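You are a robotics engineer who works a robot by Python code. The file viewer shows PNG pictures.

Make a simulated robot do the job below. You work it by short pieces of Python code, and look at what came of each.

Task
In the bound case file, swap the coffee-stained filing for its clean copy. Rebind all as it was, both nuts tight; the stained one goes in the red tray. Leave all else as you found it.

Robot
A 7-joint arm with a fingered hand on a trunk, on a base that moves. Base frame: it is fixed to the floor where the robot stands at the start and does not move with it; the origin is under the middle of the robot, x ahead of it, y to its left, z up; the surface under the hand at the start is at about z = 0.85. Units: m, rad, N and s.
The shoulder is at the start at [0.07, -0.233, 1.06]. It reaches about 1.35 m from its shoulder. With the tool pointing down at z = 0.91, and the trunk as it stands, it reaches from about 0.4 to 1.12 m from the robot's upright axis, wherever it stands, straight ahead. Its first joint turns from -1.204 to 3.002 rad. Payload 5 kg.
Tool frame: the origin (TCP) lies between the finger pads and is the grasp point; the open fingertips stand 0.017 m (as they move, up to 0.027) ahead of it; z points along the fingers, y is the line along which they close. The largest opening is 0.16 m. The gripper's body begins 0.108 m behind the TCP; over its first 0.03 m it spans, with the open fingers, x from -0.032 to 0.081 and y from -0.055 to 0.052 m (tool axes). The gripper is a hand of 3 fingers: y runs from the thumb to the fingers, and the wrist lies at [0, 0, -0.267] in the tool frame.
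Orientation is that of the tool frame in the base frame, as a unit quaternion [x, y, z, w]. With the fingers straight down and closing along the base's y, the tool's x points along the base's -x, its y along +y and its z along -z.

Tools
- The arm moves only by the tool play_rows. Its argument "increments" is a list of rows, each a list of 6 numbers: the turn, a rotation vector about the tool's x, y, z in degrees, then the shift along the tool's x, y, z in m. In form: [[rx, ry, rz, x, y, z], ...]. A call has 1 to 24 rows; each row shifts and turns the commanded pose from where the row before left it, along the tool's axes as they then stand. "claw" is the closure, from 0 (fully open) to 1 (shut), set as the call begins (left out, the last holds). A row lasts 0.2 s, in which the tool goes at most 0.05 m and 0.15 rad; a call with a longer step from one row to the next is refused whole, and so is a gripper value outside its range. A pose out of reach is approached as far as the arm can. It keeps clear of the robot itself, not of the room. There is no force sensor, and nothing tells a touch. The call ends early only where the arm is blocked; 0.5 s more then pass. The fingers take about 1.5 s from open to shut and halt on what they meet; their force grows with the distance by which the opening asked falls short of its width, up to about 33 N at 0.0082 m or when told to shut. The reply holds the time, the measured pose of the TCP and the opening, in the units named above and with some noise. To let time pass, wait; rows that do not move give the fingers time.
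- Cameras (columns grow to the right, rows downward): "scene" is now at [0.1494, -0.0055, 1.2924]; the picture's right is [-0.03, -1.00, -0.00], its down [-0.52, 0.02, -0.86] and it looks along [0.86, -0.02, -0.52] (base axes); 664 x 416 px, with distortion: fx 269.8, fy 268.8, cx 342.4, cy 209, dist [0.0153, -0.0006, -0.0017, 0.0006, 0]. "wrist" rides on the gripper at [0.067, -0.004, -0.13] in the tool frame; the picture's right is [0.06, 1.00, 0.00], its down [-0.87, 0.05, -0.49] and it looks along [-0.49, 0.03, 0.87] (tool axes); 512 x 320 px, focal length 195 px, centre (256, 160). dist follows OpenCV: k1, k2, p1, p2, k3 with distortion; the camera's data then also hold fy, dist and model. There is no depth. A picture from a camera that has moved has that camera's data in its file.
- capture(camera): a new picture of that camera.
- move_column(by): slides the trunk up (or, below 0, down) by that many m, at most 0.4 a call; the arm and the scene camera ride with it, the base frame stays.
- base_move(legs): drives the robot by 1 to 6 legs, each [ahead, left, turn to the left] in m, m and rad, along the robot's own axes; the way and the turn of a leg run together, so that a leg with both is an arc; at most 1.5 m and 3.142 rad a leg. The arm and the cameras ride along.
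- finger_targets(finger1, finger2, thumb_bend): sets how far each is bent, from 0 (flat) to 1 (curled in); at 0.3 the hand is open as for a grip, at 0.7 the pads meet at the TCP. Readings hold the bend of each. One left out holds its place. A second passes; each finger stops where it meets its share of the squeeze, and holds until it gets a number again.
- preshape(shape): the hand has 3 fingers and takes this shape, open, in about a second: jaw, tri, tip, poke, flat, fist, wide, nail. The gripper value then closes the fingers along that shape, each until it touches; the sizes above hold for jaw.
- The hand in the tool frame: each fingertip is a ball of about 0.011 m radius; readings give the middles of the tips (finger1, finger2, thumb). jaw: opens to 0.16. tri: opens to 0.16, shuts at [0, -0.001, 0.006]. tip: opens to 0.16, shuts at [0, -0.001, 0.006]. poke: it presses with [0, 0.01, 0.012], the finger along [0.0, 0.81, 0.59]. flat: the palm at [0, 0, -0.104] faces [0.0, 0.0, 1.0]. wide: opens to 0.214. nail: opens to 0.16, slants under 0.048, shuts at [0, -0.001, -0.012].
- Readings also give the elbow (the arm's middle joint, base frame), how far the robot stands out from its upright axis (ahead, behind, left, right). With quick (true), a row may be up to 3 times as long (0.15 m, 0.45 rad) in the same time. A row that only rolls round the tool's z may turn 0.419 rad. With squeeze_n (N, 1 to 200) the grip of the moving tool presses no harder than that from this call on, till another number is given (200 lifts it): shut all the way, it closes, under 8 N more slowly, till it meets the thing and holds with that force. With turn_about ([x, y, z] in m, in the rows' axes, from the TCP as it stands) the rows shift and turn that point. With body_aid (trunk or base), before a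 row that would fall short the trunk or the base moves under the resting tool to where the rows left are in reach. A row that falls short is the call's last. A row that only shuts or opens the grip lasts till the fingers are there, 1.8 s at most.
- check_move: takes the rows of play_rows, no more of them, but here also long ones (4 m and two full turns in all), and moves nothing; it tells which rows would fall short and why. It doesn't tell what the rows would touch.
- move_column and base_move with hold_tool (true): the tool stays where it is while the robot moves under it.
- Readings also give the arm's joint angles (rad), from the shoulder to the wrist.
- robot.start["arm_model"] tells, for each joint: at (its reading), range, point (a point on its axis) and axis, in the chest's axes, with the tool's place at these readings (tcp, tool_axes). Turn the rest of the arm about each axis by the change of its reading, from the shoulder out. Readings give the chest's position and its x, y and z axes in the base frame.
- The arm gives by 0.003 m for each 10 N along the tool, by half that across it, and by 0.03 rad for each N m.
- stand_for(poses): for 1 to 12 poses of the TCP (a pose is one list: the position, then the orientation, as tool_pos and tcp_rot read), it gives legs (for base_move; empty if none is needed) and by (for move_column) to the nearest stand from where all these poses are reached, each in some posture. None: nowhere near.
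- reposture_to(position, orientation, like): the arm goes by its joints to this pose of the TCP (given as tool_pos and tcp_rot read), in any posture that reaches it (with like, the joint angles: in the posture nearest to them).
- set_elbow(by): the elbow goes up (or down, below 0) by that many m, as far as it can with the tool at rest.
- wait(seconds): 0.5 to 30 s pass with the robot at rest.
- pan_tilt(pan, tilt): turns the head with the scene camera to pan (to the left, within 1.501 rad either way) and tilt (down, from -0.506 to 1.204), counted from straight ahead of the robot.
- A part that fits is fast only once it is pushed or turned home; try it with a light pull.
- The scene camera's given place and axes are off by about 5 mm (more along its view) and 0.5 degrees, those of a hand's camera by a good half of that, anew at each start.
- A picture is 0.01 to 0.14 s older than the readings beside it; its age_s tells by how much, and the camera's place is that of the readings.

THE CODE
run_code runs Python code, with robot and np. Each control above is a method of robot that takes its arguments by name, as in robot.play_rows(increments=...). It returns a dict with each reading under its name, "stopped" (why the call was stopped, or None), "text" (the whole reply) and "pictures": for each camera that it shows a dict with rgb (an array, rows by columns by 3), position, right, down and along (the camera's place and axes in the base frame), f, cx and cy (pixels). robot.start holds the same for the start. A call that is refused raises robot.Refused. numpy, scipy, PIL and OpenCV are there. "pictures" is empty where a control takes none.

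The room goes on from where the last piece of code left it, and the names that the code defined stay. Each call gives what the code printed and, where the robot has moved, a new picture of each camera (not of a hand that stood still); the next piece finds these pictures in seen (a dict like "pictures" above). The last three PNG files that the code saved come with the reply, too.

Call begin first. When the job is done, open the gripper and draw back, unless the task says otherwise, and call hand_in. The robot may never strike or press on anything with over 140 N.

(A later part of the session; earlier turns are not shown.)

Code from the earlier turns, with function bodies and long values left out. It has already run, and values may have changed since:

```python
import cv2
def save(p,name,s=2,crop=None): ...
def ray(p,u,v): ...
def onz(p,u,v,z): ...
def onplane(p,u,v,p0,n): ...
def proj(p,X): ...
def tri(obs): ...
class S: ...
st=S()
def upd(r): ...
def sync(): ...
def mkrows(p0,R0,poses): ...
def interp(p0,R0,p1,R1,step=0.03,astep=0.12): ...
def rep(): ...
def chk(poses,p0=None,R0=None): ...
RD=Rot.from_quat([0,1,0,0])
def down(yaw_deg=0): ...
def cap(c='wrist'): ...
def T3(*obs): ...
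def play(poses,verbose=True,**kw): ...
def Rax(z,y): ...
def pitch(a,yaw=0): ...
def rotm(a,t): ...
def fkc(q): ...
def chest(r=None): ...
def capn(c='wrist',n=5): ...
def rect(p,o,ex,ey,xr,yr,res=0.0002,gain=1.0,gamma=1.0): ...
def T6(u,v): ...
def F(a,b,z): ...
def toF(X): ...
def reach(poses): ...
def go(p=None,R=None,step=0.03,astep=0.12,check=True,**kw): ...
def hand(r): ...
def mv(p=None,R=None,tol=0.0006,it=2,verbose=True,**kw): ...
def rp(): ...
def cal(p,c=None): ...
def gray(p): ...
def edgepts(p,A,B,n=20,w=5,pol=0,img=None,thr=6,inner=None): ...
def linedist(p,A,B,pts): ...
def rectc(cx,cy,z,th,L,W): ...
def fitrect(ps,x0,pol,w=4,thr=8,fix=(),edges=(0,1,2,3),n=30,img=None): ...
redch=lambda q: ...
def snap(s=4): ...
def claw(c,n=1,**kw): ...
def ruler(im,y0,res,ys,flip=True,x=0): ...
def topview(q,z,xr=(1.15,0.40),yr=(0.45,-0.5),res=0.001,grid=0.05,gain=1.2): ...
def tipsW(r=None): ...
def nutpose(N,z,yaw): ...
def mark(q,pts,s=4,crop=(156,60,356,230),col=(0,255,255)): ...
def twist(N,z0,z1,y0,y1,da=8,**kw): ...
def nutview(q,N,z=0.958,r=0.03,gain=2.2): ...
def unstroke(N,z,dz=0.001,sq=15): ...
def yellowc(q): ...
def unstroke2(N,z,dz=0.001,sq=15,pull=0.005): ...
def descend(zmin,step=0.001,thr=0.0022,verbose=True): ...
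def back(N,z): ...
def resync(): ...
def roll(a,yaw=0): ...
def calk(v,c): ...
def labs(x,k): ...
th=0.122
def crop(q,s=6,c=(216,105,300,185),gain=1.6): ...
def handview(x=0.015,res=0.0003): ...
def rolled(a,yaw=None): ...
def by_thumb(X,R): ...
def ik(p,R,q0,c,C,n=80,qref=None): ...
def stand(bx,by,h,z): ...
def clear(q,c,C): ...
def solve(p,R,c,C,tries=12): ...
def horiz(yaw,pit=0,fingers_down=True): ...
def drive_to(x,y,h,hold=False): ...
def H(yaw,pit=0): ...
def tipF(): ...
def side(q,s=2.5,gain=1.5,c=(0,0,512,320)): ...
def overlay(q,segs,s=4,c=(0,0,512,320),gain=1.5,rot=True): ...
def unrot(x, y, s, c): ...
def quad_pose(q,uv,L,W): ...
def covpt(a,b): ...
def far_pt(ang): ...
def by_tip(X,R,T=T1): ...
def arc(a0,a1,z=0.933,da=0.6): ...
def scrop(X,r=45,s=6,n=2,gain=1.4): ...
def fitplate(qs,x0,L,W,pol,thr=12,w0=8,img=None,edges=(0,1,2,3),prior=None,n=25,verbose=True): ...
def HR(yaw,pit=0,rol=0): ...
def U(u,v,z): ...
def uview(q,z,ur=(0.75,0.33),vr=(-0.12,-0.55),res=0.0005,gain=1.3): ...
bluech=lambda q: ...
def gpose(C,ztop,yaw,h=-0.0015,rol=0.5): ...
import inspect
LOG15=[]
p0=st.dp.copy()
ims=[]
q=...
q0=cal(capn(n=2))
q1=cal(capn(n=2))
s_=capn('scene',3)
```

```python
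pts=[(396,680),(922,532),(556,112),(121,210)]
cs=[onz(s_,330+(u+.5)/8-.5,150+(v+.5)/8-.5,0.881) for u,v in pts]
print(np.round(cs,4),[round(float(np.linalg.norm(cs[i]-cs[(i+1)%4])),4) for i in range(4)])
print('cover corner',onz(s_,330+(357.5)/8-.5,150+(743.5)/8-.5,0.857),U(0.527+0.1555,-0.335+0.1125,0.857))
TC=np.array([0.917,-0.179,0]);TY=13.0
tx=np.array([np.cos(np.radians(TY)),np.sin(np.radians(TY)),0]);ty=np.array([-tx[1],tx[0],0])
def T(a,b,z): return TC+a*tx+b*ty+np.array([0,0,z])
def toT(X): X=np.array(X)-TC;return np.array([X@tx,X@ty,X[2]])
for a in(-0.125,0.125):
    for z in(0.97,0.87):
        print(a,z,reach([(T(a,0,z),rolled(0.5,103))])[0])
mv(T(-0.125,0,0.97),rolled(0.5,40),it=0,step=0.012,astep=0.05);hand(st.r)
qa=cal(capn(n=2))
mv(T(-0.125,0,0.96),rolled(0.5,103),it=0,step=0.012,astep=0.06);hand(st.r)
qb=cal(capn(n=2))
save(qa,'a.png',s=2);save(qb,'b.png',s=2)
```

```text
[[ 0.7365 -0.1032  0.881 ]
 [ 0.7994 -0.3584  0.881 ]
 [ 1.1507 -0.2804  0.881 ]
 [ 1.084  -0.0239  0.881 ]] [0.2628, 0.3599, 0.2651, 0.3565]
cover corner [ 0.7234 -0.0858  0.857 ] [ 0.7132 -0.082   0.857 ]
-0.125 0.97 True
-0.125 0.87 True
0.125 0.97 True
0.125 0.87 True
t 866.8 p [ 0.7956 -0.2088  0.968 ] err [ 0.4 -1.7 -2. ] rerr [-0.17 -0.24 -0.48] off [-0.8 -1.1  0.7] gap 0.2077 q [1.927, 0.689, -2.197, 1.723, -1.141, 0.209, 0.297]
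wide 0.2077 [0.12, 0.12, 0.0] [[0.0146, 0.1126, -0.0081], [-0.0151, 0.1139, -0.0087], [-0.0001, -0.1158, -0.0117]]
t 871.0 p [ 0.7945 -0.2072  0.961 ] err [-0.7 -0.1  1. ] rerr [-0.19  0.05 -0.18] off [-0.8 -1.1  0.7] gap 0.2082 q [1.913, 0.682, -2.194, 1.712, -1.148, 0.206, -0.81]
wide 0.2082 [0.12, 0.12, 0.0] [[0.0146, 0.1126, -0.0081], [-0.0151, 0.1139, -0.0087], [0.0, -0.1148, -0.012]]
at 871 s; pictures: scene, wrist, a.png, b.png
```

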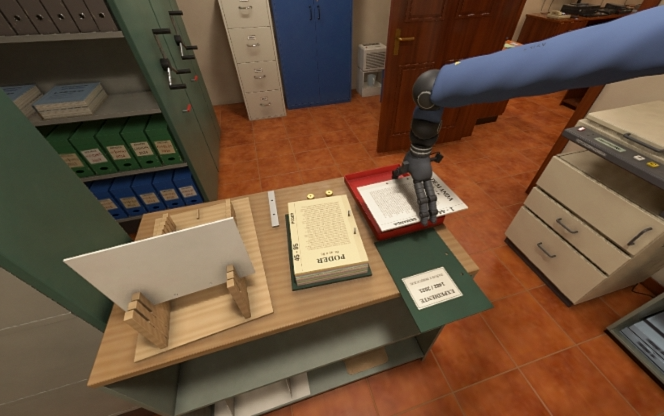

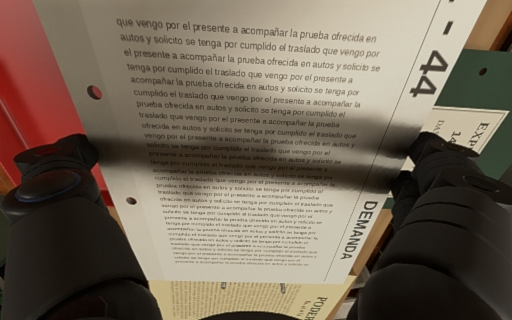

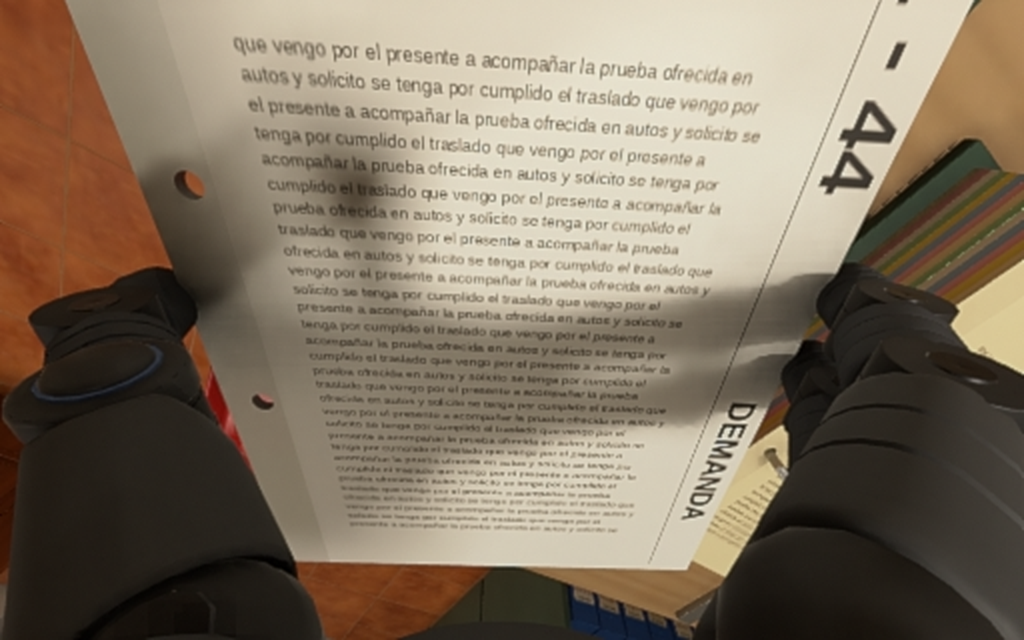

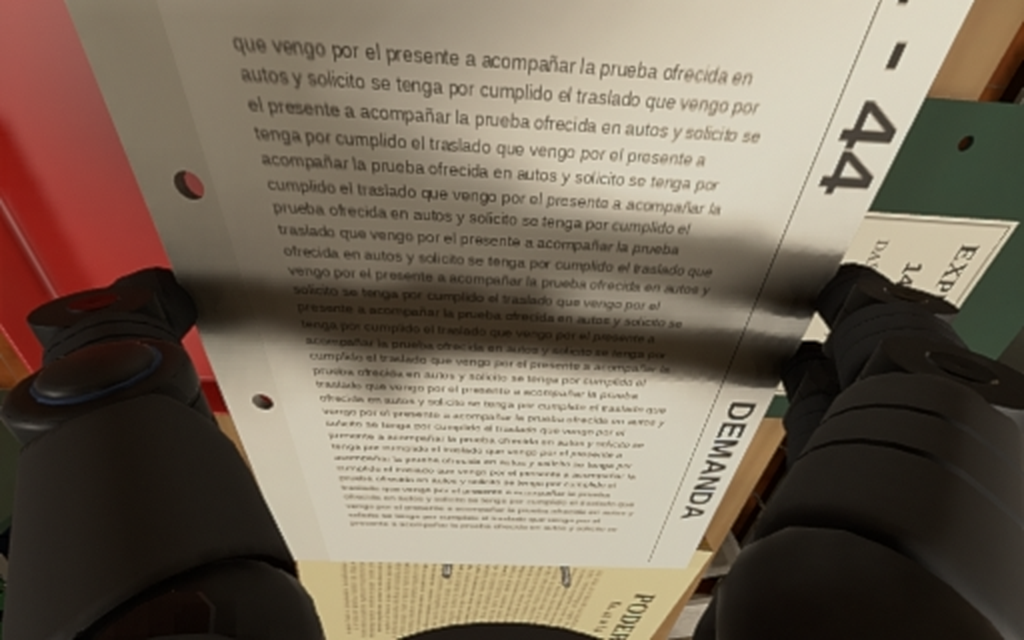

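```python
mv(T(-0.30,0.0,1.03),rolled(0.5,103),it=0,step=0.015,astep=0.06);qc=cal(capn(n=2))
mv(T(-0.30,-0.13,1.03),rolled(0.5,103),it=0,step=0.015,astep=0.06);qd=cal(capn(n=2));hand(st.r)
save(qc,'a.png',s=2.5);save(qd,'b.png',s=2.5)
```

```text
t 873.9 p [ 0.6257 -0.2482  1.0314] err [ 1.  -1.7  1.4] rerr [-0.1  -0.02 -0.34] off [-0.8 -1.1  0.7] gap 0.2082 q [2.101, 0.937, -2.199, 2.147, -1.26, 0.155, -0.661]
t 876.3 p [ 0.653  -0.3747  1.0299] err [-0.9 -1.5 -0.1] rerr [-0.5  -0.15 -0.25] off [-0.8 -1.1  0.7] gap 0.2082 q [2.14, 1.08, -2.257, 1.99, -1.321, 0.157, -0.96]
wide 0.2082 [0.12, 0.12, 0.0] [[0.0146, 0.1126, -0.0081], [-0.0148, 0.1135, -0.0081], [0.0, -0.1148, -0.012]]
at 876 s; pictures: scene, wrist, a.png, b.png
```

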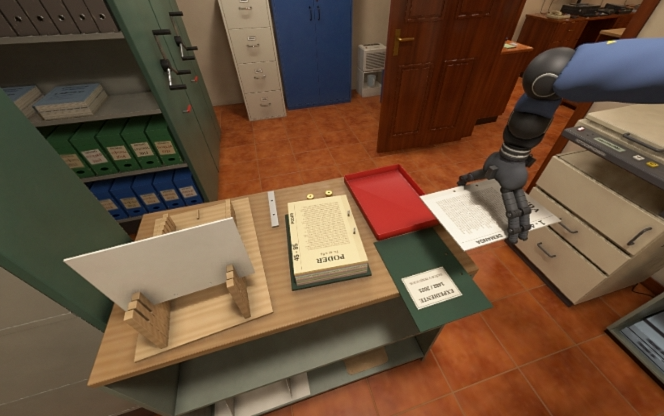

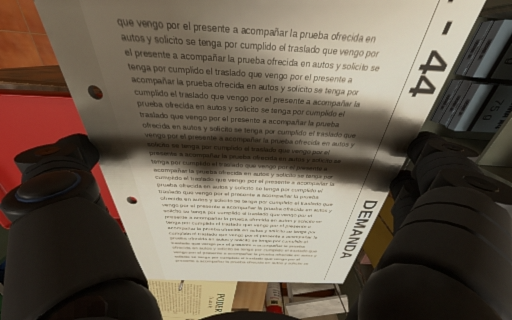

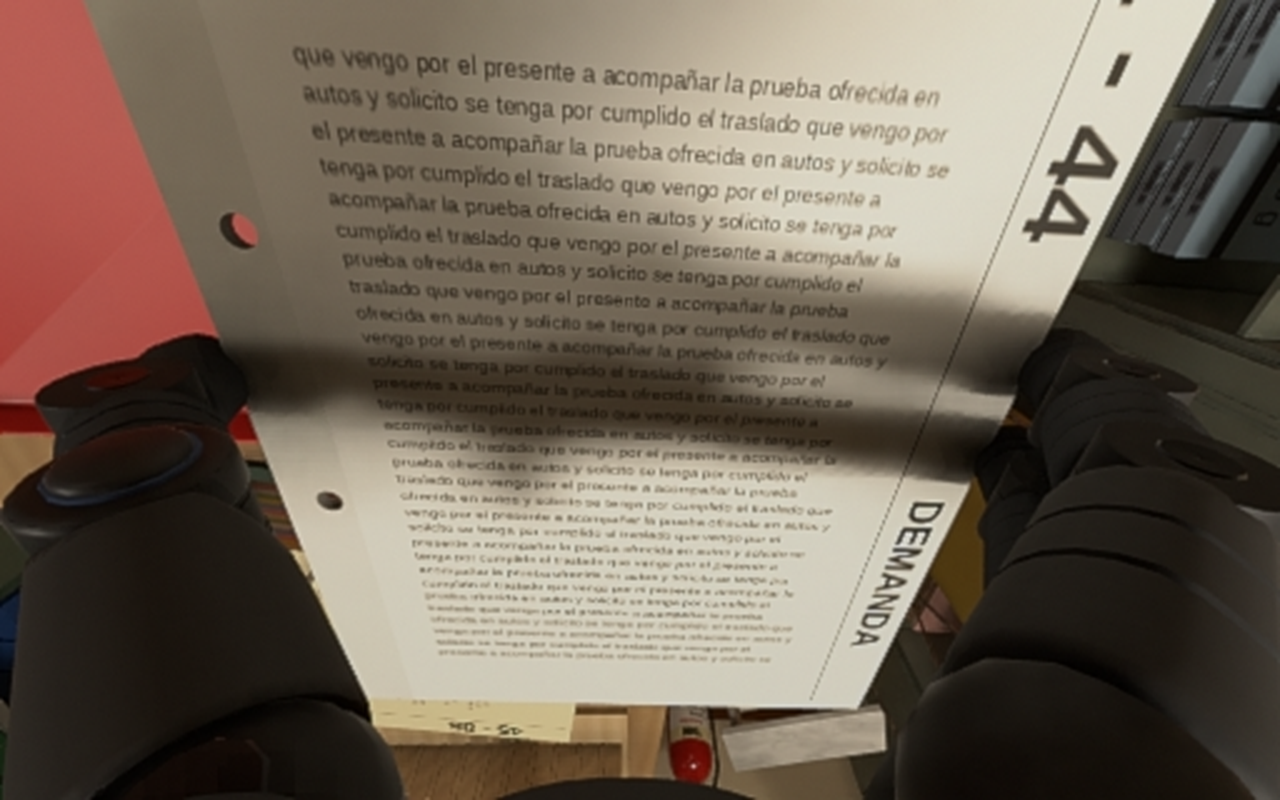

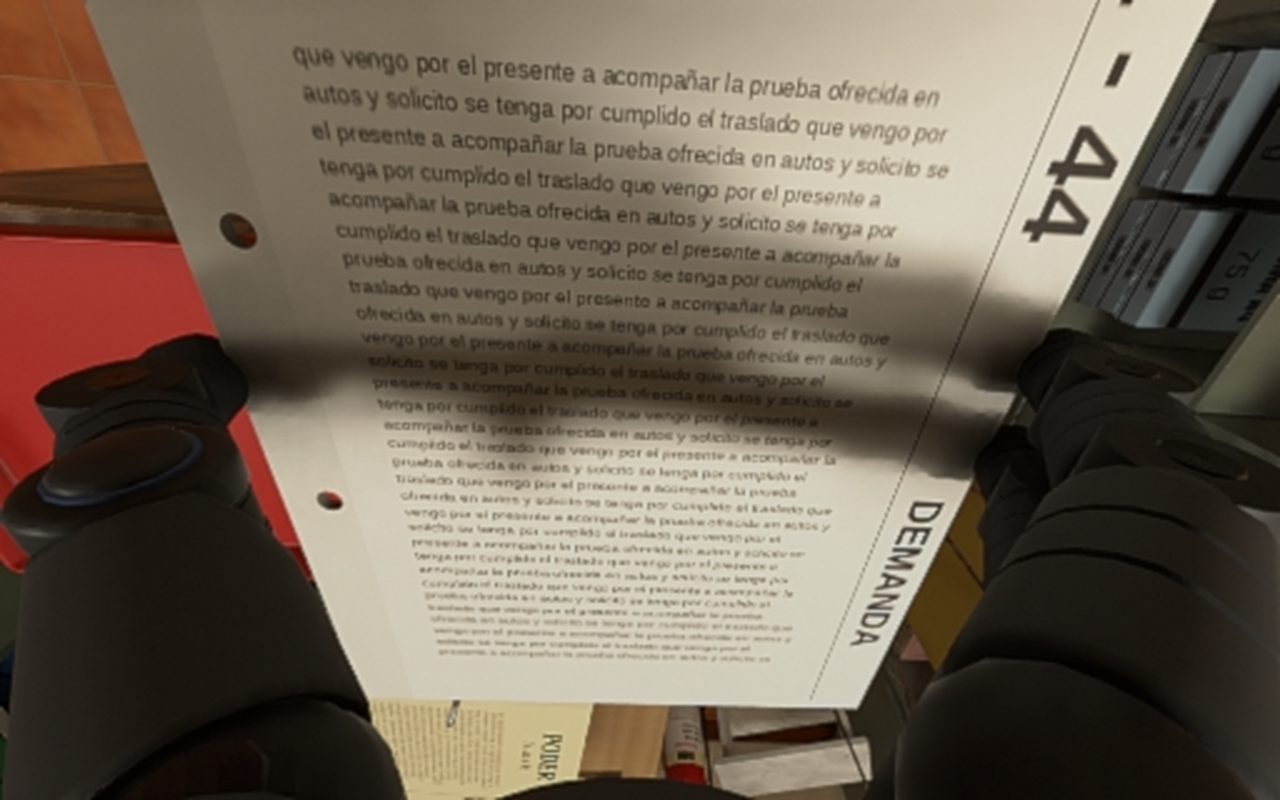

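```python
mv(T(-0.125,0,0.93),rolled(0.5,103),it=0,step=0.03,astep=0.06)
qe=cal(cap());save(qe,'a.png',s=2.5)
for z in(0.87,0.88,0.89):
    print(z,[np.round(toT(onz(q,u,v,z))[:2],4).tolist() for q,u,v in((qc,0,433/2.5),(qc,252/2.5,438/2.5),(qd,310/2.5,577/2.5),(qd,20/2.5,572/2.5),(qb,213/2,382/2),(qd,0,224/2.5),(qd,178/2.5,235/2.5))])
```

```text
t 878.3 p [ 0.7943 -0.2071  0.9296] err [-0.9  0.  -0.4] rerr [-0.68 -0.01 -0.25] off [-0.8 -1.1  0.7] gap 0.2082 q [1.866, 0.679, -2.189, 1.702, -1.134, 0.168, -0.812]
0.87 [[0.1383, 0.1456], [-0.0362, 0.141], [-0.0426, 0.1491], [0.1946, 0.1553], [0.0755, 0.1206], [0.0543, -0.128], [-0.0422, -0.1276]]
0.88 [[0.1233, 0.1383], [-0.0453, 0.1339], [-0.0515, 0.1372], [0.1775, 0.1432], [0.0665, 0.1122], [0.042, -0.1303], [-0.0511, -0.1299]]
0.89 [[0.1082, 0.1311], [-0.0543, 0.1267], [-0.0604, 0.1253], [0.1604, 0.1311], [0.0575, 0.1039], [0.0298, -0.1326], [-0.06, -0.1322]]
at 878 s; pictures: scene, wrist, a.png
```

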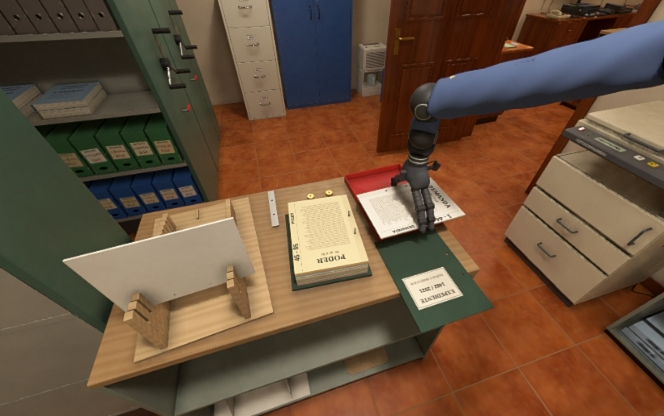

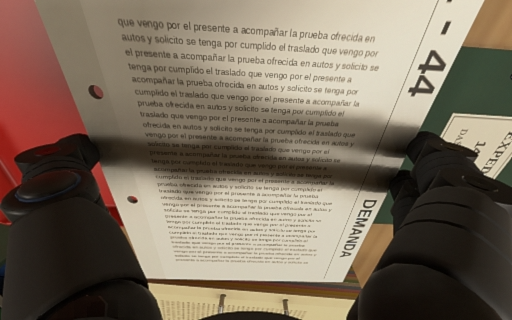

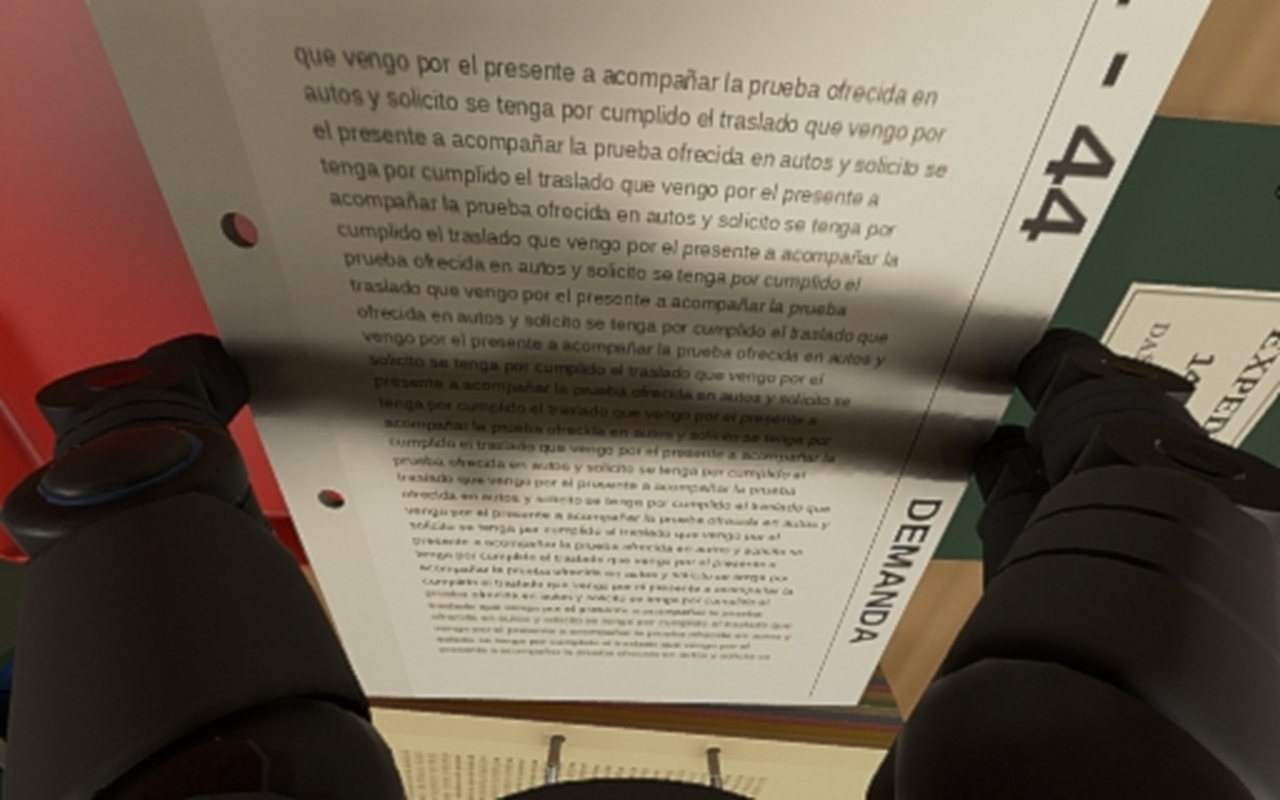

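```python
def holepx(q,c,r=11):
    g=q.get('f32',q['rgb'].astype(np.float32))[...,1]
    u0,v0=int(round(c[0])),int(round(c[1]));w=g[v0-r:v0+r+1,u0-r:u0+r+1]
    bg=np.percentile(w,75);m=np.clip((bg-w)/bg-0.15,0,0.25)
    n,lab=cv2.connectedComponents((m>0.1).astype(np.uint8))
    k=lab[r-3:r+4,r-3:r+4];k=np.bincount(k[k>0]).argmax();mk=cv2.dilate((lab==k).astype(np.uint8),np.ones((3,3)))
    m=m*mk;yy,xx=np.mgrid[-r:r+1,-r:r+1]
    return np.round([u0+(m*xx).sum()/m.sum(),v0+(m*yy).sum()/m.sum()],2)
for z in(0.892,0.886,0.883,0.880):
    mv(T(-0.125,-0.002,z),it=0,step=0.015 if z>0.89 else 0.003)
    q=cal(cap());print(z,holepx(q,(95,92)),holepx(q,(132,199),7),st.r['fingertips'])
save(q,'a.png',s=2.5)
```

```text
t 879.4 p [ 0.7949 -0.2093  0.8915] err [-0.8 -0.2 -0.5] rerr [-0.59 -0.08 -0.25] off [-0.8 -1.1  0.7] gap 0.2082 q [1.826, 0.67, -2.21, 1.682, -1.089, 0.14, -0.819]
0.892 [95.51 91.76] [132.13 199.1 ] [[0.0146, 0.1126, -0.0081], [-0.0148, 0.1135, -0.0081], [0.0, -0.1148, -0.012]]
t 880.2 p [ 0.7948 -0.2111  0.8859] err [-0.9 -2.  -0.1] rerr [-0.59 -0.08 -0.25] off [-0.8 -1.1  0.7] gap 0.2082 q [1.817, 0.67, -2.21, 1.677, -1.084, 0.134, -0.82]
0.886 [95.54 91.71] [132.13 199.1 ] [[0.0146, 0.1126, -0.0081], [-0.0148, 0.1135, -0.0081], [0.0, -0.1148, -0.012]]
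t 880.8 p [ 0.7955 -0.2103  0.883 ] err [-0.2 -1.2  0. ] rerr [-0.59 -0.08 -0.25] off [-0.8 -1.1  0.7] gap 0.2082 q [1.812, 0.668, -2.21, 1.676, -1.08, 0.131, -0.82]
0.883 [96.   91.59] [131.73 199.47] [[0.0146, 0.1126, -0.0081], [-0.0148, 0.1135, -0.0081], [0.0, -0.1148, -0.012]]
t 881.3 p [ 0.795  -0.2116  0.8803] err [-0.7 -2.5  0.3] rerr [-0.59 -0.08 -0.25] off [-0.8 -1.1  0.7] gap 0.2082 q [1.81, 0.668, -2.21, 1.672, -1.08, 0.133, -0.824]
0.88 [96.21 91.67] [131.4  199.96] [[0.0146, 0.1126, -0.0081], [-0.0148, 0.1135, -0.0081], [0.0, -0.1148, -0.012]]
at 881 s; pictures: scene, wrist, a.png
```

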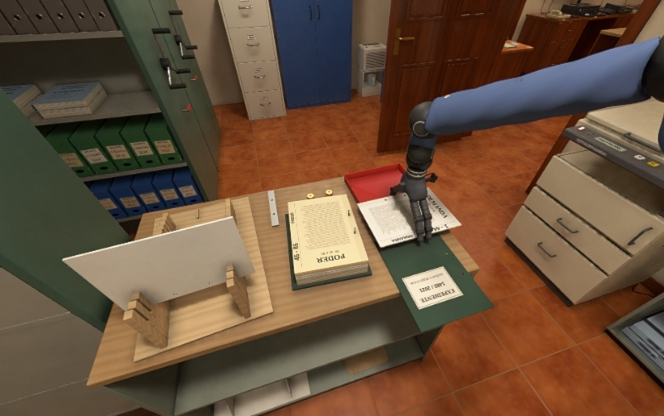

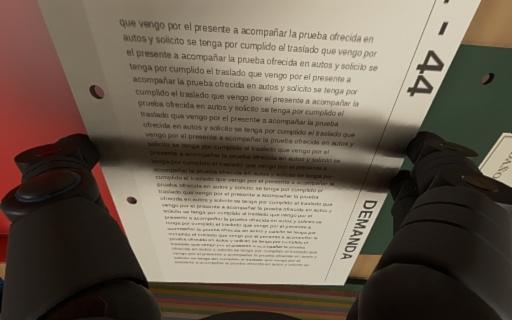

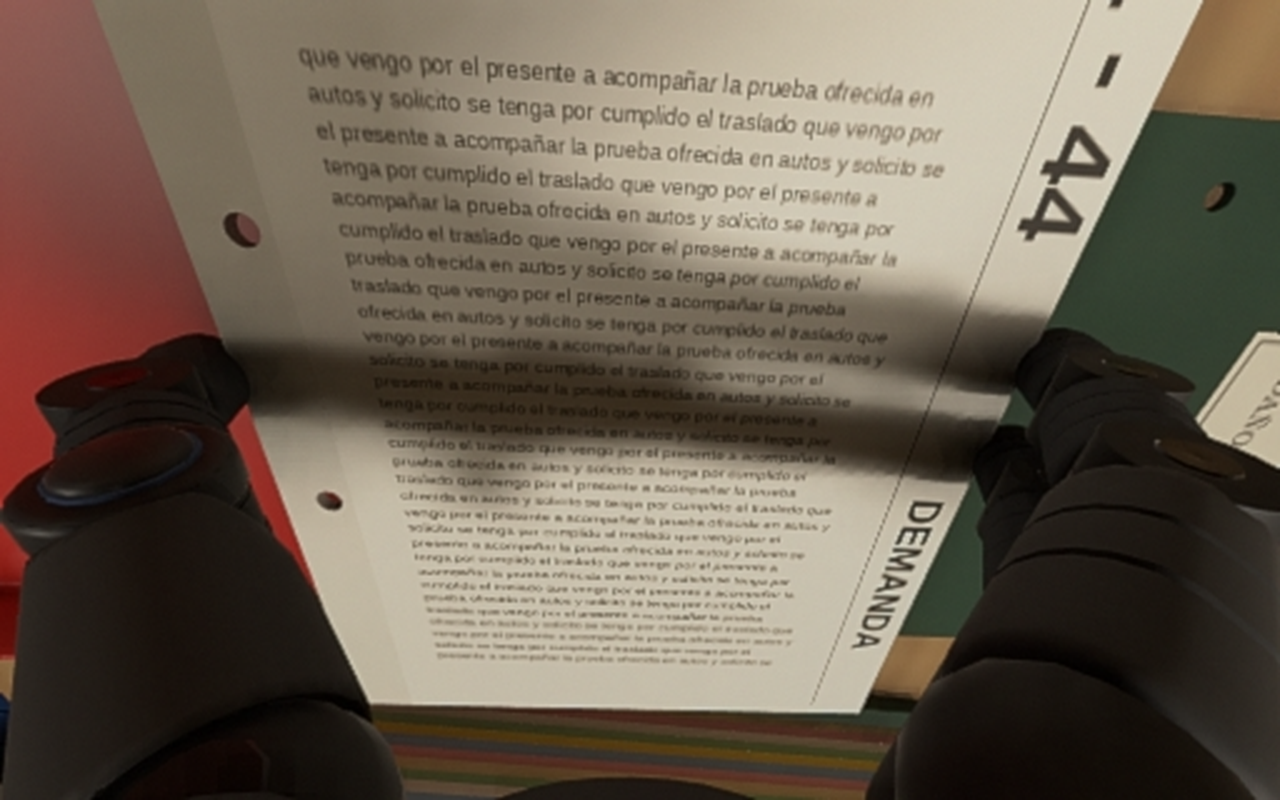

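```python
mv(T(-0.125,-0.002,0.878),it=0,step=0.003)
q=cal(cap());print(holepx(q,(95,92)),holepx(q,(132,199),7),st.r['fingertips'])
claw(0.0,n=3)
q=cal(cap());print(holepx(q,(95,92)),holepx(q,(132,199),7),st.r['fingertips'])
save(q,'a.png',s=2.5)
save(scrop(T(-0.125,0,0.89),r=60,s=7,gain=1.1),'s.png',s=1)
```

```text
t 881.9 p [ 0.795 -0.211  0.881] err [-0.7 -1.9  3. ] rerr [-0.62  0.24 -0.25] off [-0.8 -1.1  0.7] gap 0.2084 q [1.806, 0.667, -2.21, 1.667, -1.082, 0.136, -0.826]
[95.81 91.7 ] [131.24 200.34] [[0.0146, 0.1126, -0.0081], [-0.0148, 0.1135, -0.0081], [0.0, -0.1148, -0.012]]
wide 0.2131 [0.1, 0.1, 0.0] [[0.0151, 0.1159, -0.0101], [-0.0155, 0.1155, -0.0107], [-0.0006, -0.1173, -0.0135]]
[93.08 91.77] [129.57 201.65] [[0.0151, 0.1159, -0.0101], [-0.0155, 0.1155, -0.0107], [-0.0006, -0.1173, -0.0135]]
at 883 s; pictures: scene, wrist, a.png, s.png
```

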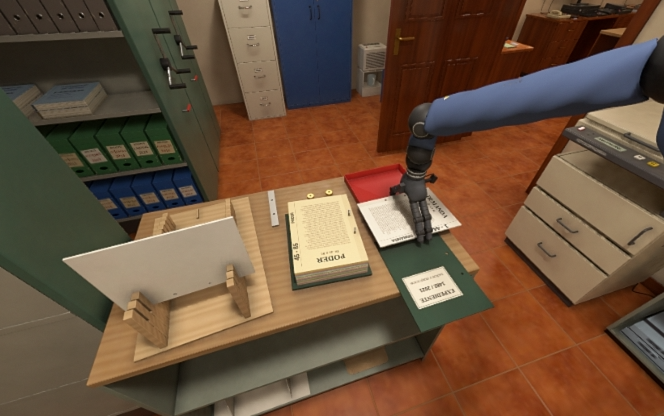

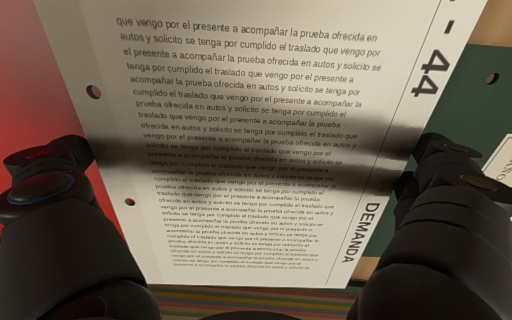

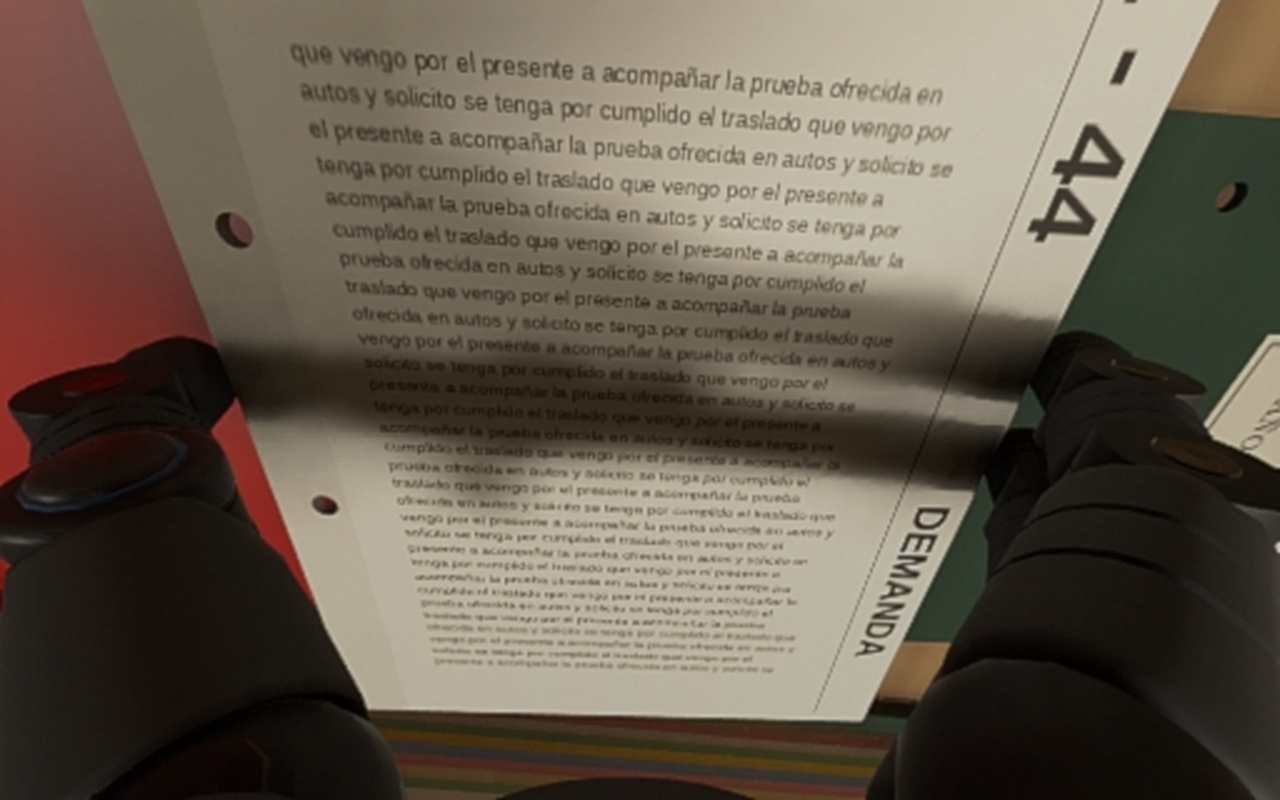

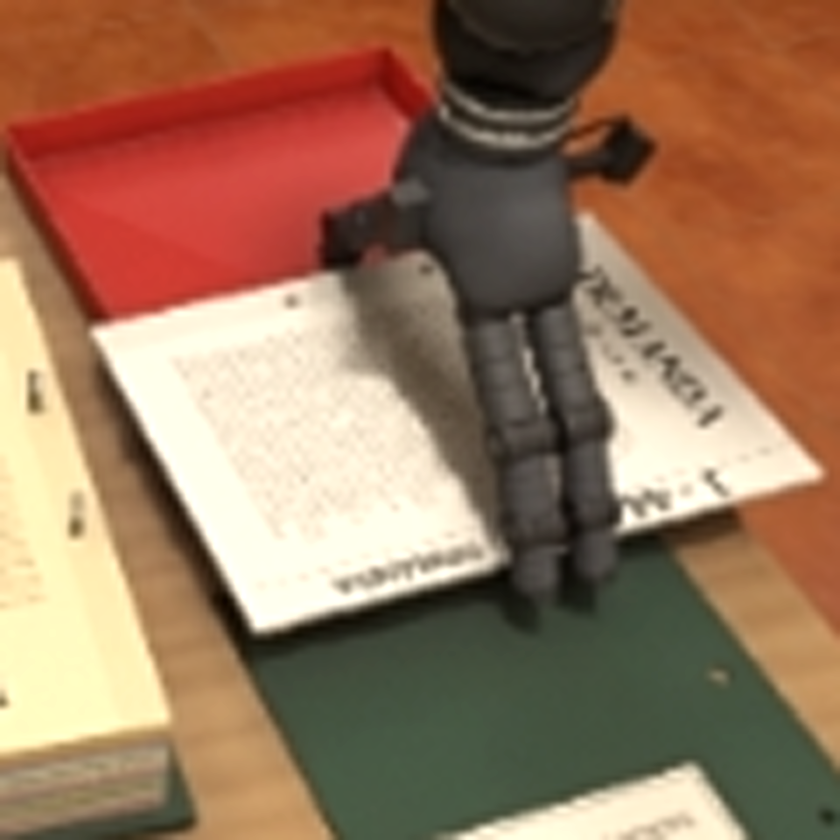

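```python
print(st.p)
r=upd(robot.finger_targets(finger1=0,finger2=0));hand(r)
qr=cal(cap())
mv(st.dp+[0,0,0.02],it=0,step=0.006)
mv(T(-0.125,-0.03,1.02),it=0,step=0.03)
q=cal(capn(n=3));save(q,'a.png',s=2.5)
x15=fitrect([qr,q],np.r_[T(-0.125,-0.003,0.893),np.radians(103),0.297,0.21],1,img=bluech,fix=(4,5),w=6)
print(toT(x15[:3]))
```

```text
[ 0.7957 -0.2114  0.8782]
fingers 0.2294 [0.0, 0.01, 0.0] [[0.015, 0.1263, -0.0155], [-0.0147, 0.1244, -0.0152], [-0.0006, -0.1173, -0.0135]]
t 885.6 p [ 0.796  -0.2105  0.8978] err [ 0.3 -1.4 -0.2] rerr [-0.41 -0.22 -0.17] off [-0.8 -1.1  0.7] gap 0.2298 q [1.836, 0.67, -2.213, 1.684, -1.089, 0.147, -0.817]
t 887.1 p [ 0.8016 -0.2383  1.0208] err [-0.4 -2.   0.8] rerr [-0.19  0.05 -0.25] off [-0.8 -1.1  0.7] gap 0.2298 q [1.99, 0.719, -2.182, 1.698, -1.22, 0.267, -0.871]
fit [ 0.7963 -0.2079  0.8939  1.7963  0.297   0.21  ] deg 102.92 med 0.2 164
[-0.1241 -0.001   0.8939]
at 887 s; pictures: scene, wrist, a.png
```

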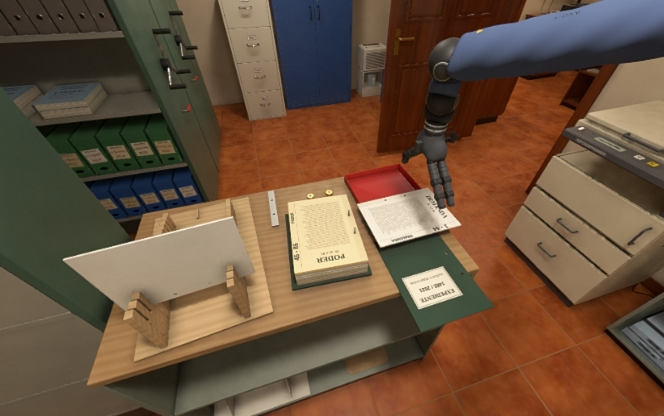

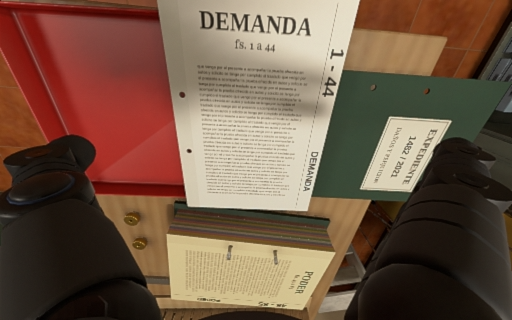

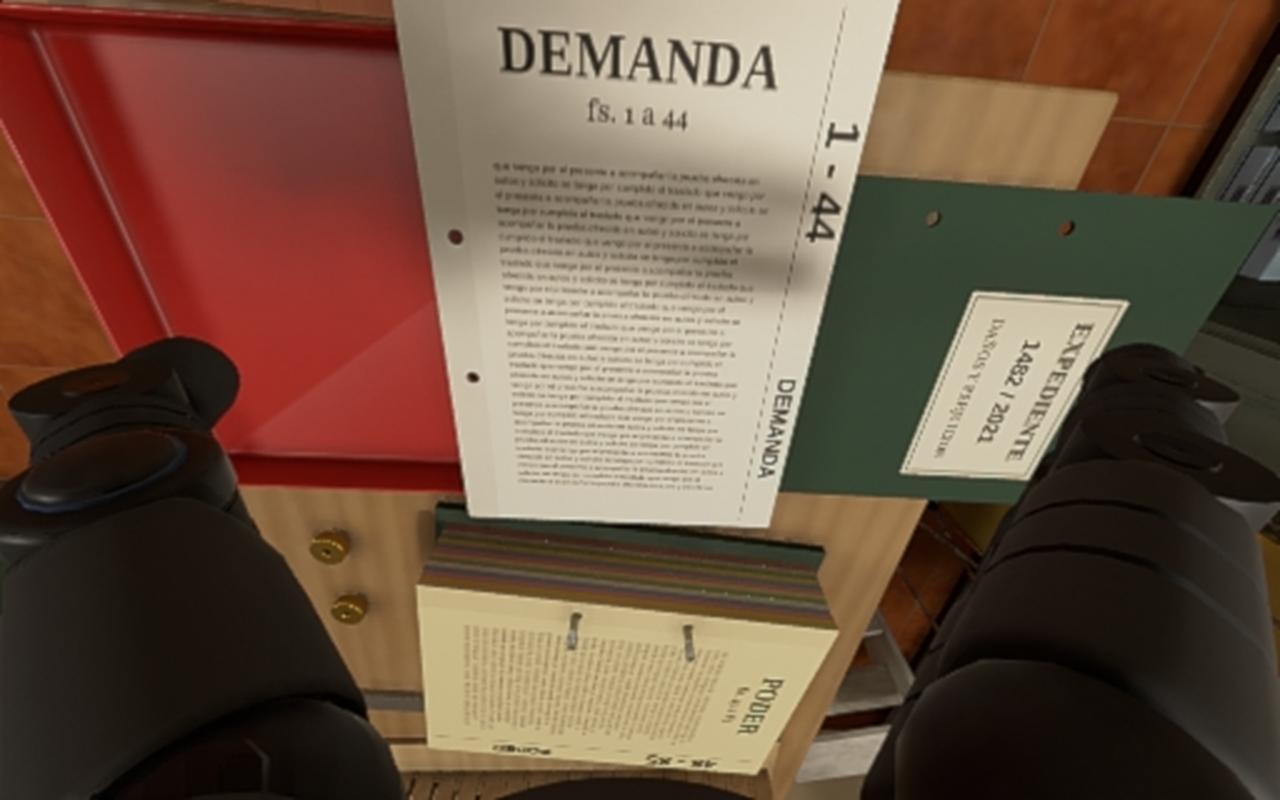

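```python
PARK={15:x15}
def lookfile(ztop,pol=1,img=bluech,show=True,edges=(0,1,2,3)):
    mv(F(-0.035,0.092,1.0),rolled(0.5,7.3),it=0,step=0.04,astep=0.12,verbose=False)
    q=cal(capn(n=3))
    if show: save(q,'a.png',s=2.5)
    return q
qf=lookfile(0.926)
x=fitrect([qf],np.r_[F(-0.0015,0.092,0.926),th,0.297,0.21],0,img=redch,fix=(2,4,5),w=4);print(toF(x[:3]))
x=fitrect([qf],np.r_[F(-0.0015,0.092,0.926),th,0.297,0.21],0,img=redch,fix=(4,5),w=4);print(toF(x[:3]))
cs=rectc(*x);save(overlay(qf,[(cs[i],cs[(i+1)%4]) for i in range(4)],s=3,gain=1.0,rot=False),'a.png',s=1)
```

```text
fit [0.7296 0.084  0.926  0.1122 0.297  0.21  ] deg 6.43 med 0.2 77
[0.0026 0.0903 0.926 ]
fit [0.7277 0.0845 0.9276 0.1116 0.297  0.21  ] deg 6.4 med 0.09 77
[0.0007 0.0911 0.9276]
at 891 s; pictures: scene, wrist, a.png
```

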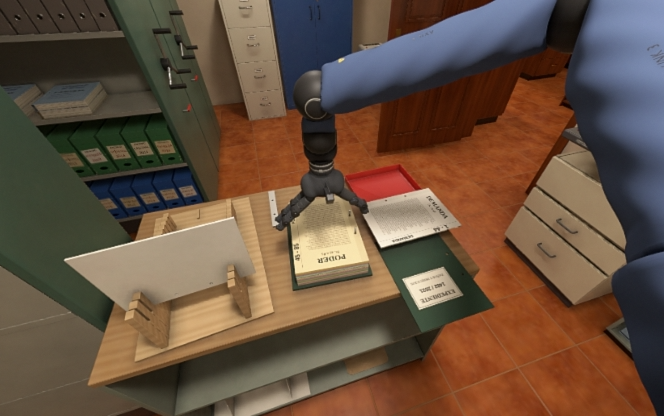

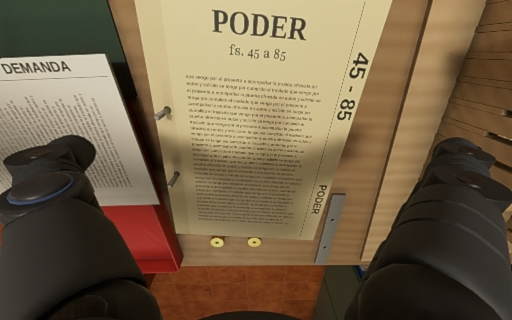

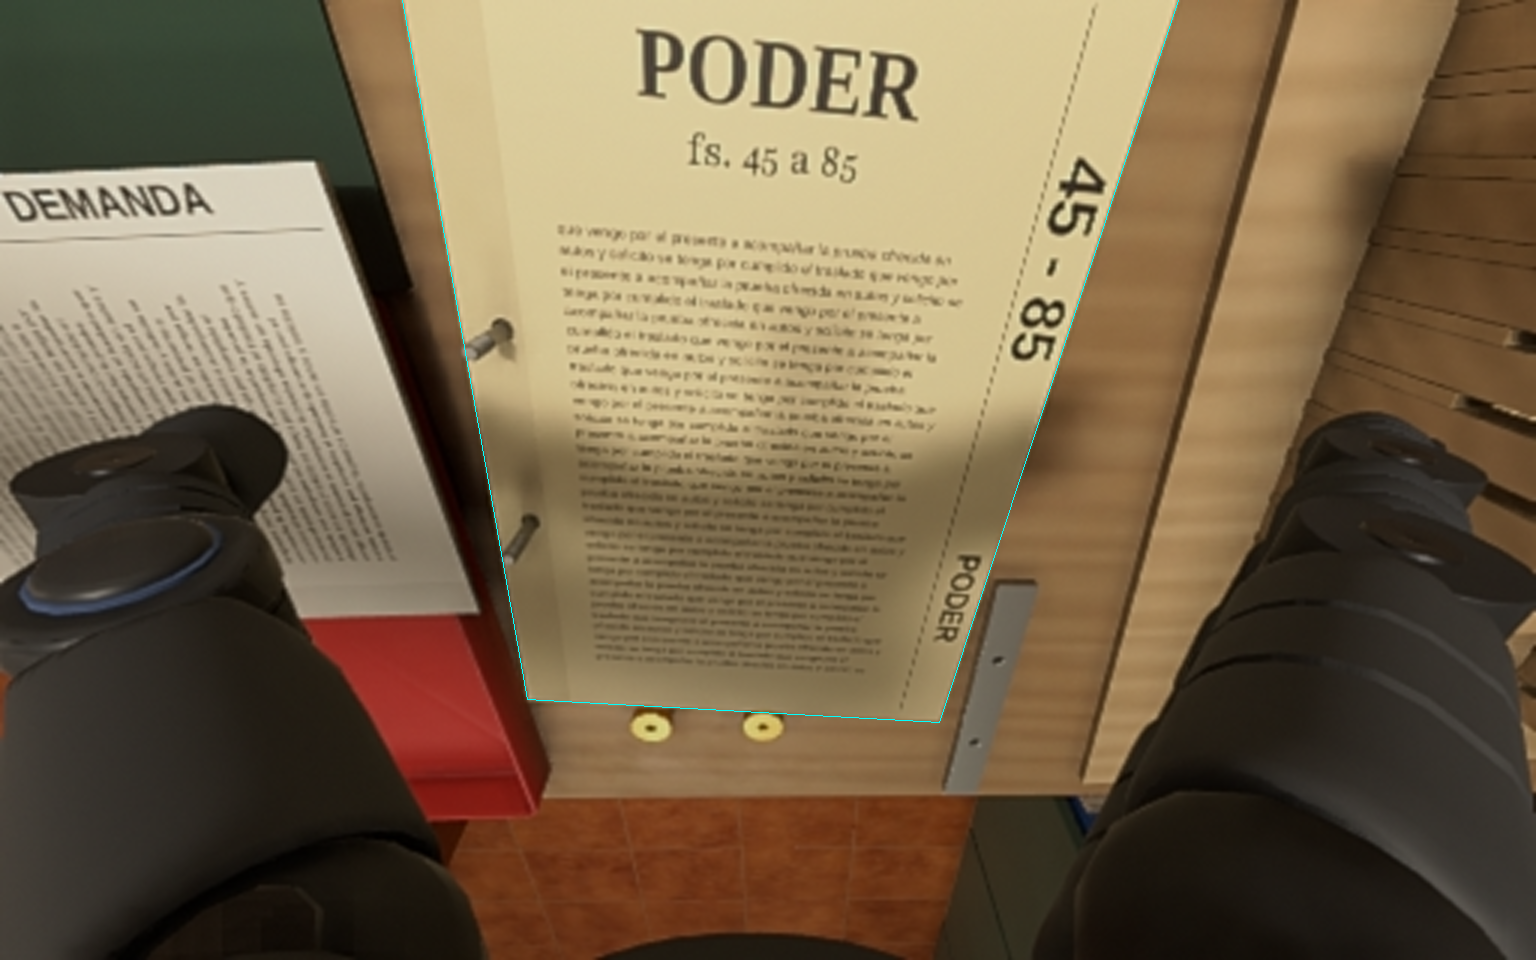

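```python
def toolcam(q,p,R):
    d=dict(q);Ri=R.inv();d['position']=Ri.apply(np.array(q['position'])-p)
    for k in('right','down','along'): d[k]=Ri.apply(q[k])
    return d
def insheet(q,p=None,R=None,img=redch,pol=0,z0=0.012,verbose=True,w0=7):
    """sheet pose in a hand frame (x ahead=-tool x, y=tool y, z up=-tool z)"""
    p=st.p if p is None else p;R=st.R if R is None else R
    d=toolcam(q,p,R*RD.inv())
    x=fitplate([d],np.r_[0,0,z0,0,0,0],0.297,0.21,pol,thr=6,w0=w0,img=img,edges=(0,1,2),verbose=False,n=40)
    if verbose: print('in hand mm',np.round(x[:3]*1000,1),'roll,pitch,yaw',np.round(np.degrees(x[3:]),2))
    return x
for q,p,R,_ in LOG15: insheet(q,p,R,img=bluech,pol=1)
insheet(qd,*[np.array([0.653,-0.3747,1.0299]),rolled(0.5,103)],img=bluech,pol=1)
def approach(C,ztop,yaw):
    p,R=gpose(C,ztop,yaw);sh=R.apply([0,-0.003,0])
    mv(p+sh+[0,0,0.02],R,it=1,step=0.03,verbose=False)
    mv(p+sh,R,it=0,step=0.006,verbose=False)
    mv(p,R,it=1,step=0.006)
    return p,R
C14=x[:3].copy()
approach(C14,0.9222,6.6)
q=cal(capn(n=2));insheet(q);save(q,'a.png',s=2.5);print(tipF())
```

```text
in hand mm [ 1.1 -0.1 16.1] roll,pitch,yaw [-0.85  0.18  0.08]
in hand mm [ 1.5  0.1 16.5] roll,pitch,yaw [-0.72  0.43  0.17]
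in hand mm [ 3.1 -0.5 14.3] roll,pitch,yaw [0.04 0.41 0.16]
in hand mm [ 2.   1.  15.3] roll,pitch,yaw [-0.65  0.36  0.14]
in hand mm [ 3.4  2.1 14.3] roll,pitch,yaw [-1.99  1.09  0.09]
in hand mm [ 1.4 -0.9 11.6] roll,pitch,yaw [-0.79  0.99 -0.02]
t 895.5 p [0.7283 0.085  0.9103] err [ 0.7 -0.1  0.8] rerr [-0.05  0.08  0.05] off [0.5 1.2 0.7] gap 0.2299 q [1.761, 0.321, -2.035, 1.777, -1.136, 0.094, 1.311]
in hand mm [ 0.3  0.  14.8] roll,pitch,yaw [-0.63  0.   -0.2 ]
[[-0.0121  0.2186  0.9287]
 [ 0.0166  0.2182  0.9285]
 [ 0.0014 -0.0259  0.9228]]
at 896 s; pictures: scene, wrist, a.png
```

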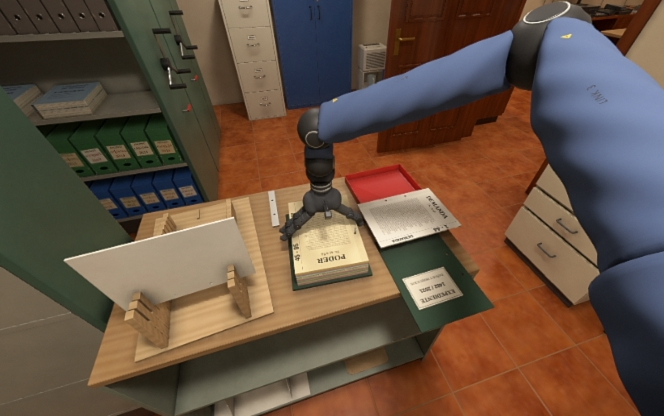

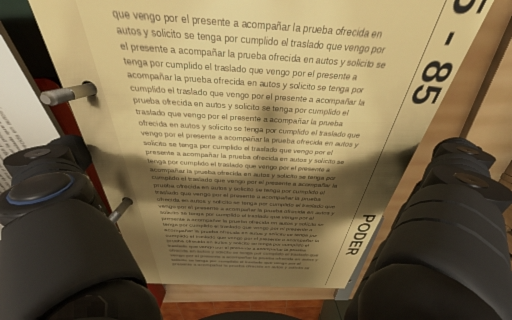

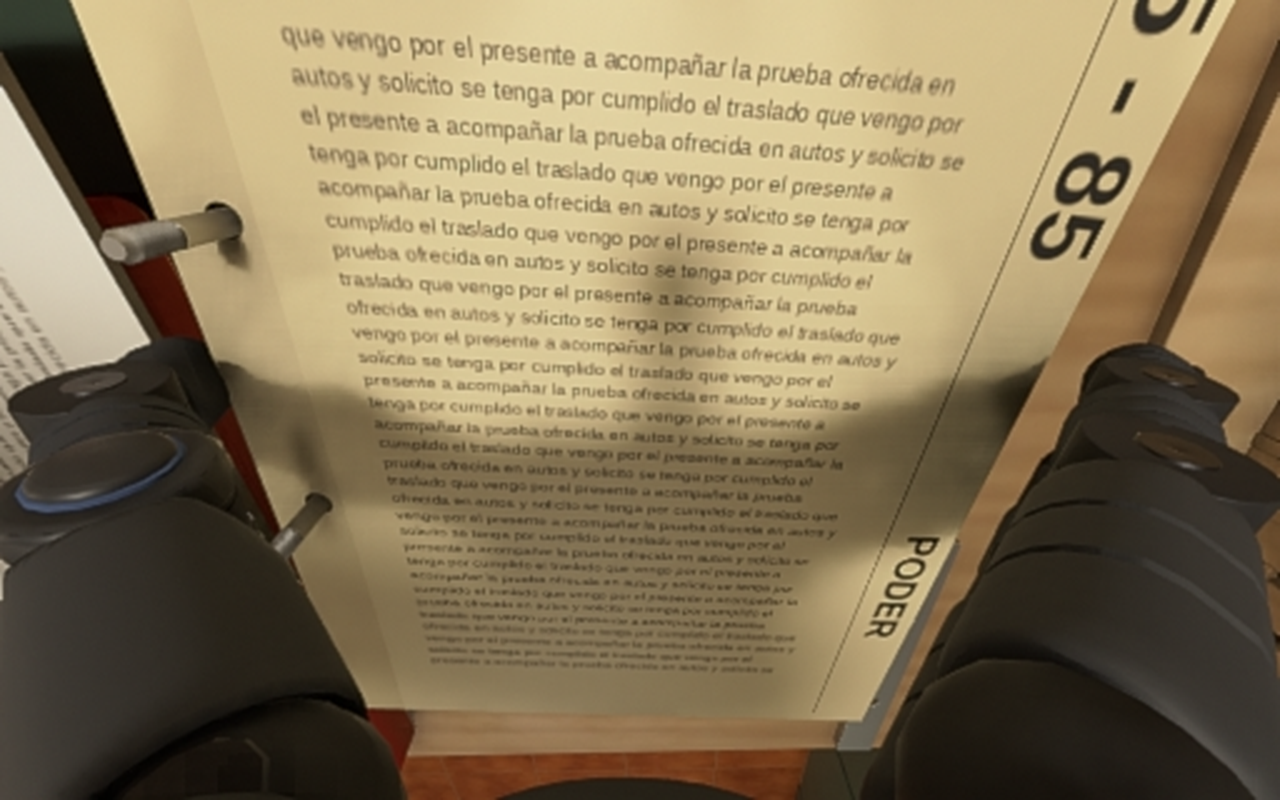

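```python
tcs=[toolcam(q,p,R*RD.inv()) for q,p,R,_ in LOG15]+[toolcam(q,st.p,st.R*RD.inv())]
HC={k:np.mean([t[k] for t in tcs],0) for k in('position','right','down','along')}
print(HC,np.std([t['position'] for t in tcs],0))
def handcam(q): d=dict(q);d.update(HC);return d
def insheet(q,img=redch,pol=0,z0=0.015,verbose=True,w0=7):
    x=fitplate([handcam(q)],np.r_[0,0,z0,0,0,0],0.297,0.21,pol,thr=6,w0=w0,img=img,edges=(0,1,2),verbose=False,n=40)
    if verbose: print('in hand mm',np.round(x[:3]*1000,1),'roll,pitch,yaw',np.round(np.degrees(x[3:]),2))
    return x
for q_,p,R,_ in LOG15: insheet(q_,img=bluech,pol=1)
hand(upd(robot.preshape(shape='wide')))
claw(0.3,n=3,squeeze_n=15)
q=cal(cap());insheet(q);rp()
mv(st.dp+[0,0,0.009],it=0,step=0.002);hand(st.r)
q=cal(cap());insheet(q);save(q,'a.png',s=2.5)
save(scrop(F(-0.14,0.09,0.92),r=50,s=8,gain=1.1),'s.png',s=1)
```

```text
{'position': array([-0.0638, -0.0009,  0.1288]), 'right': array([-0.0609,  0.9981, -0.0024]), 'down': array([0.87  , 0.0543, 0.4901]), 'along': array([ 0.4893,  0.0277, -0.8717])} [0.0004 0.0004 0.0011]
in hand mm [ 1.5  0.5 15.1] roll,pitch,yaw [-0.71  0.21  0.12]
in hand mm [ 1.5  0.5 15. ] roll,pitch,yaw [-0.73  0.39  0.12]
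in hand mm [ 3.3 -0.8 14.9] roll,pitch,yaw [0.06 0.39 0.13]
in hand mm [ 2.   0.4 14.9] roll,pitch,yaw [-0.64  0.36  0.12]
in hand mm [ 3.6  1.5 14.5] roll,pitch,yaw [-2.03  1.16  0.13]
wide 0.2141 [0.08, 0.08, 0.0] [[0.015, 0.1178, -0.011], [-0.0148, 0.118, -0.0124], [-0.0003, -0.1194, -0.0145]]
wide 0.2093 [0.12, 0.12, 0.0] [[0.0149, 0.1133, -0.0088], [-0.0156, 0.114, -0.0086], [-0.0006, -0.1164, -0.0134]]
in hand mm [-0.3  0.2 15.9] roll,pitch,yaw [-0.56 -0.03 -0.16]
t 897.7 p [0.7289 0.0842 0.9106] err [ 1.3 -0.9  1.1] rerr [-0.05  0.08  0.05] off [0.5 1.2 0.7] gap 0.2093 q [1.761, 0.321, -2.035, 1.775, -1.136, 0.096, 1.311]
t 899.1 p [0.7285 0.0864 0.9182] err [ 0.9  1.3 -0.3] rerr [0.07 0.09 0.05] off [0.5 1.2 0.7] gap 0.2091 q [1.775, 0.323, -2.039, 1.784, -1.133, 0.105, 1.316]
wide 0.2091 [0.12, 0.12, 0.0] [[0.0149, 0.1133, -0.0088], [-0.0156, 0.114, -0.0086], [0.0, -0.1147, -0.0115]]
in hand mm [-0.5  0.3 14.6] roll,pitch,yaw [-0.58 -1.9  -0.16]
at 899 s; pictures: scene, wrist, a.png, s.png
```

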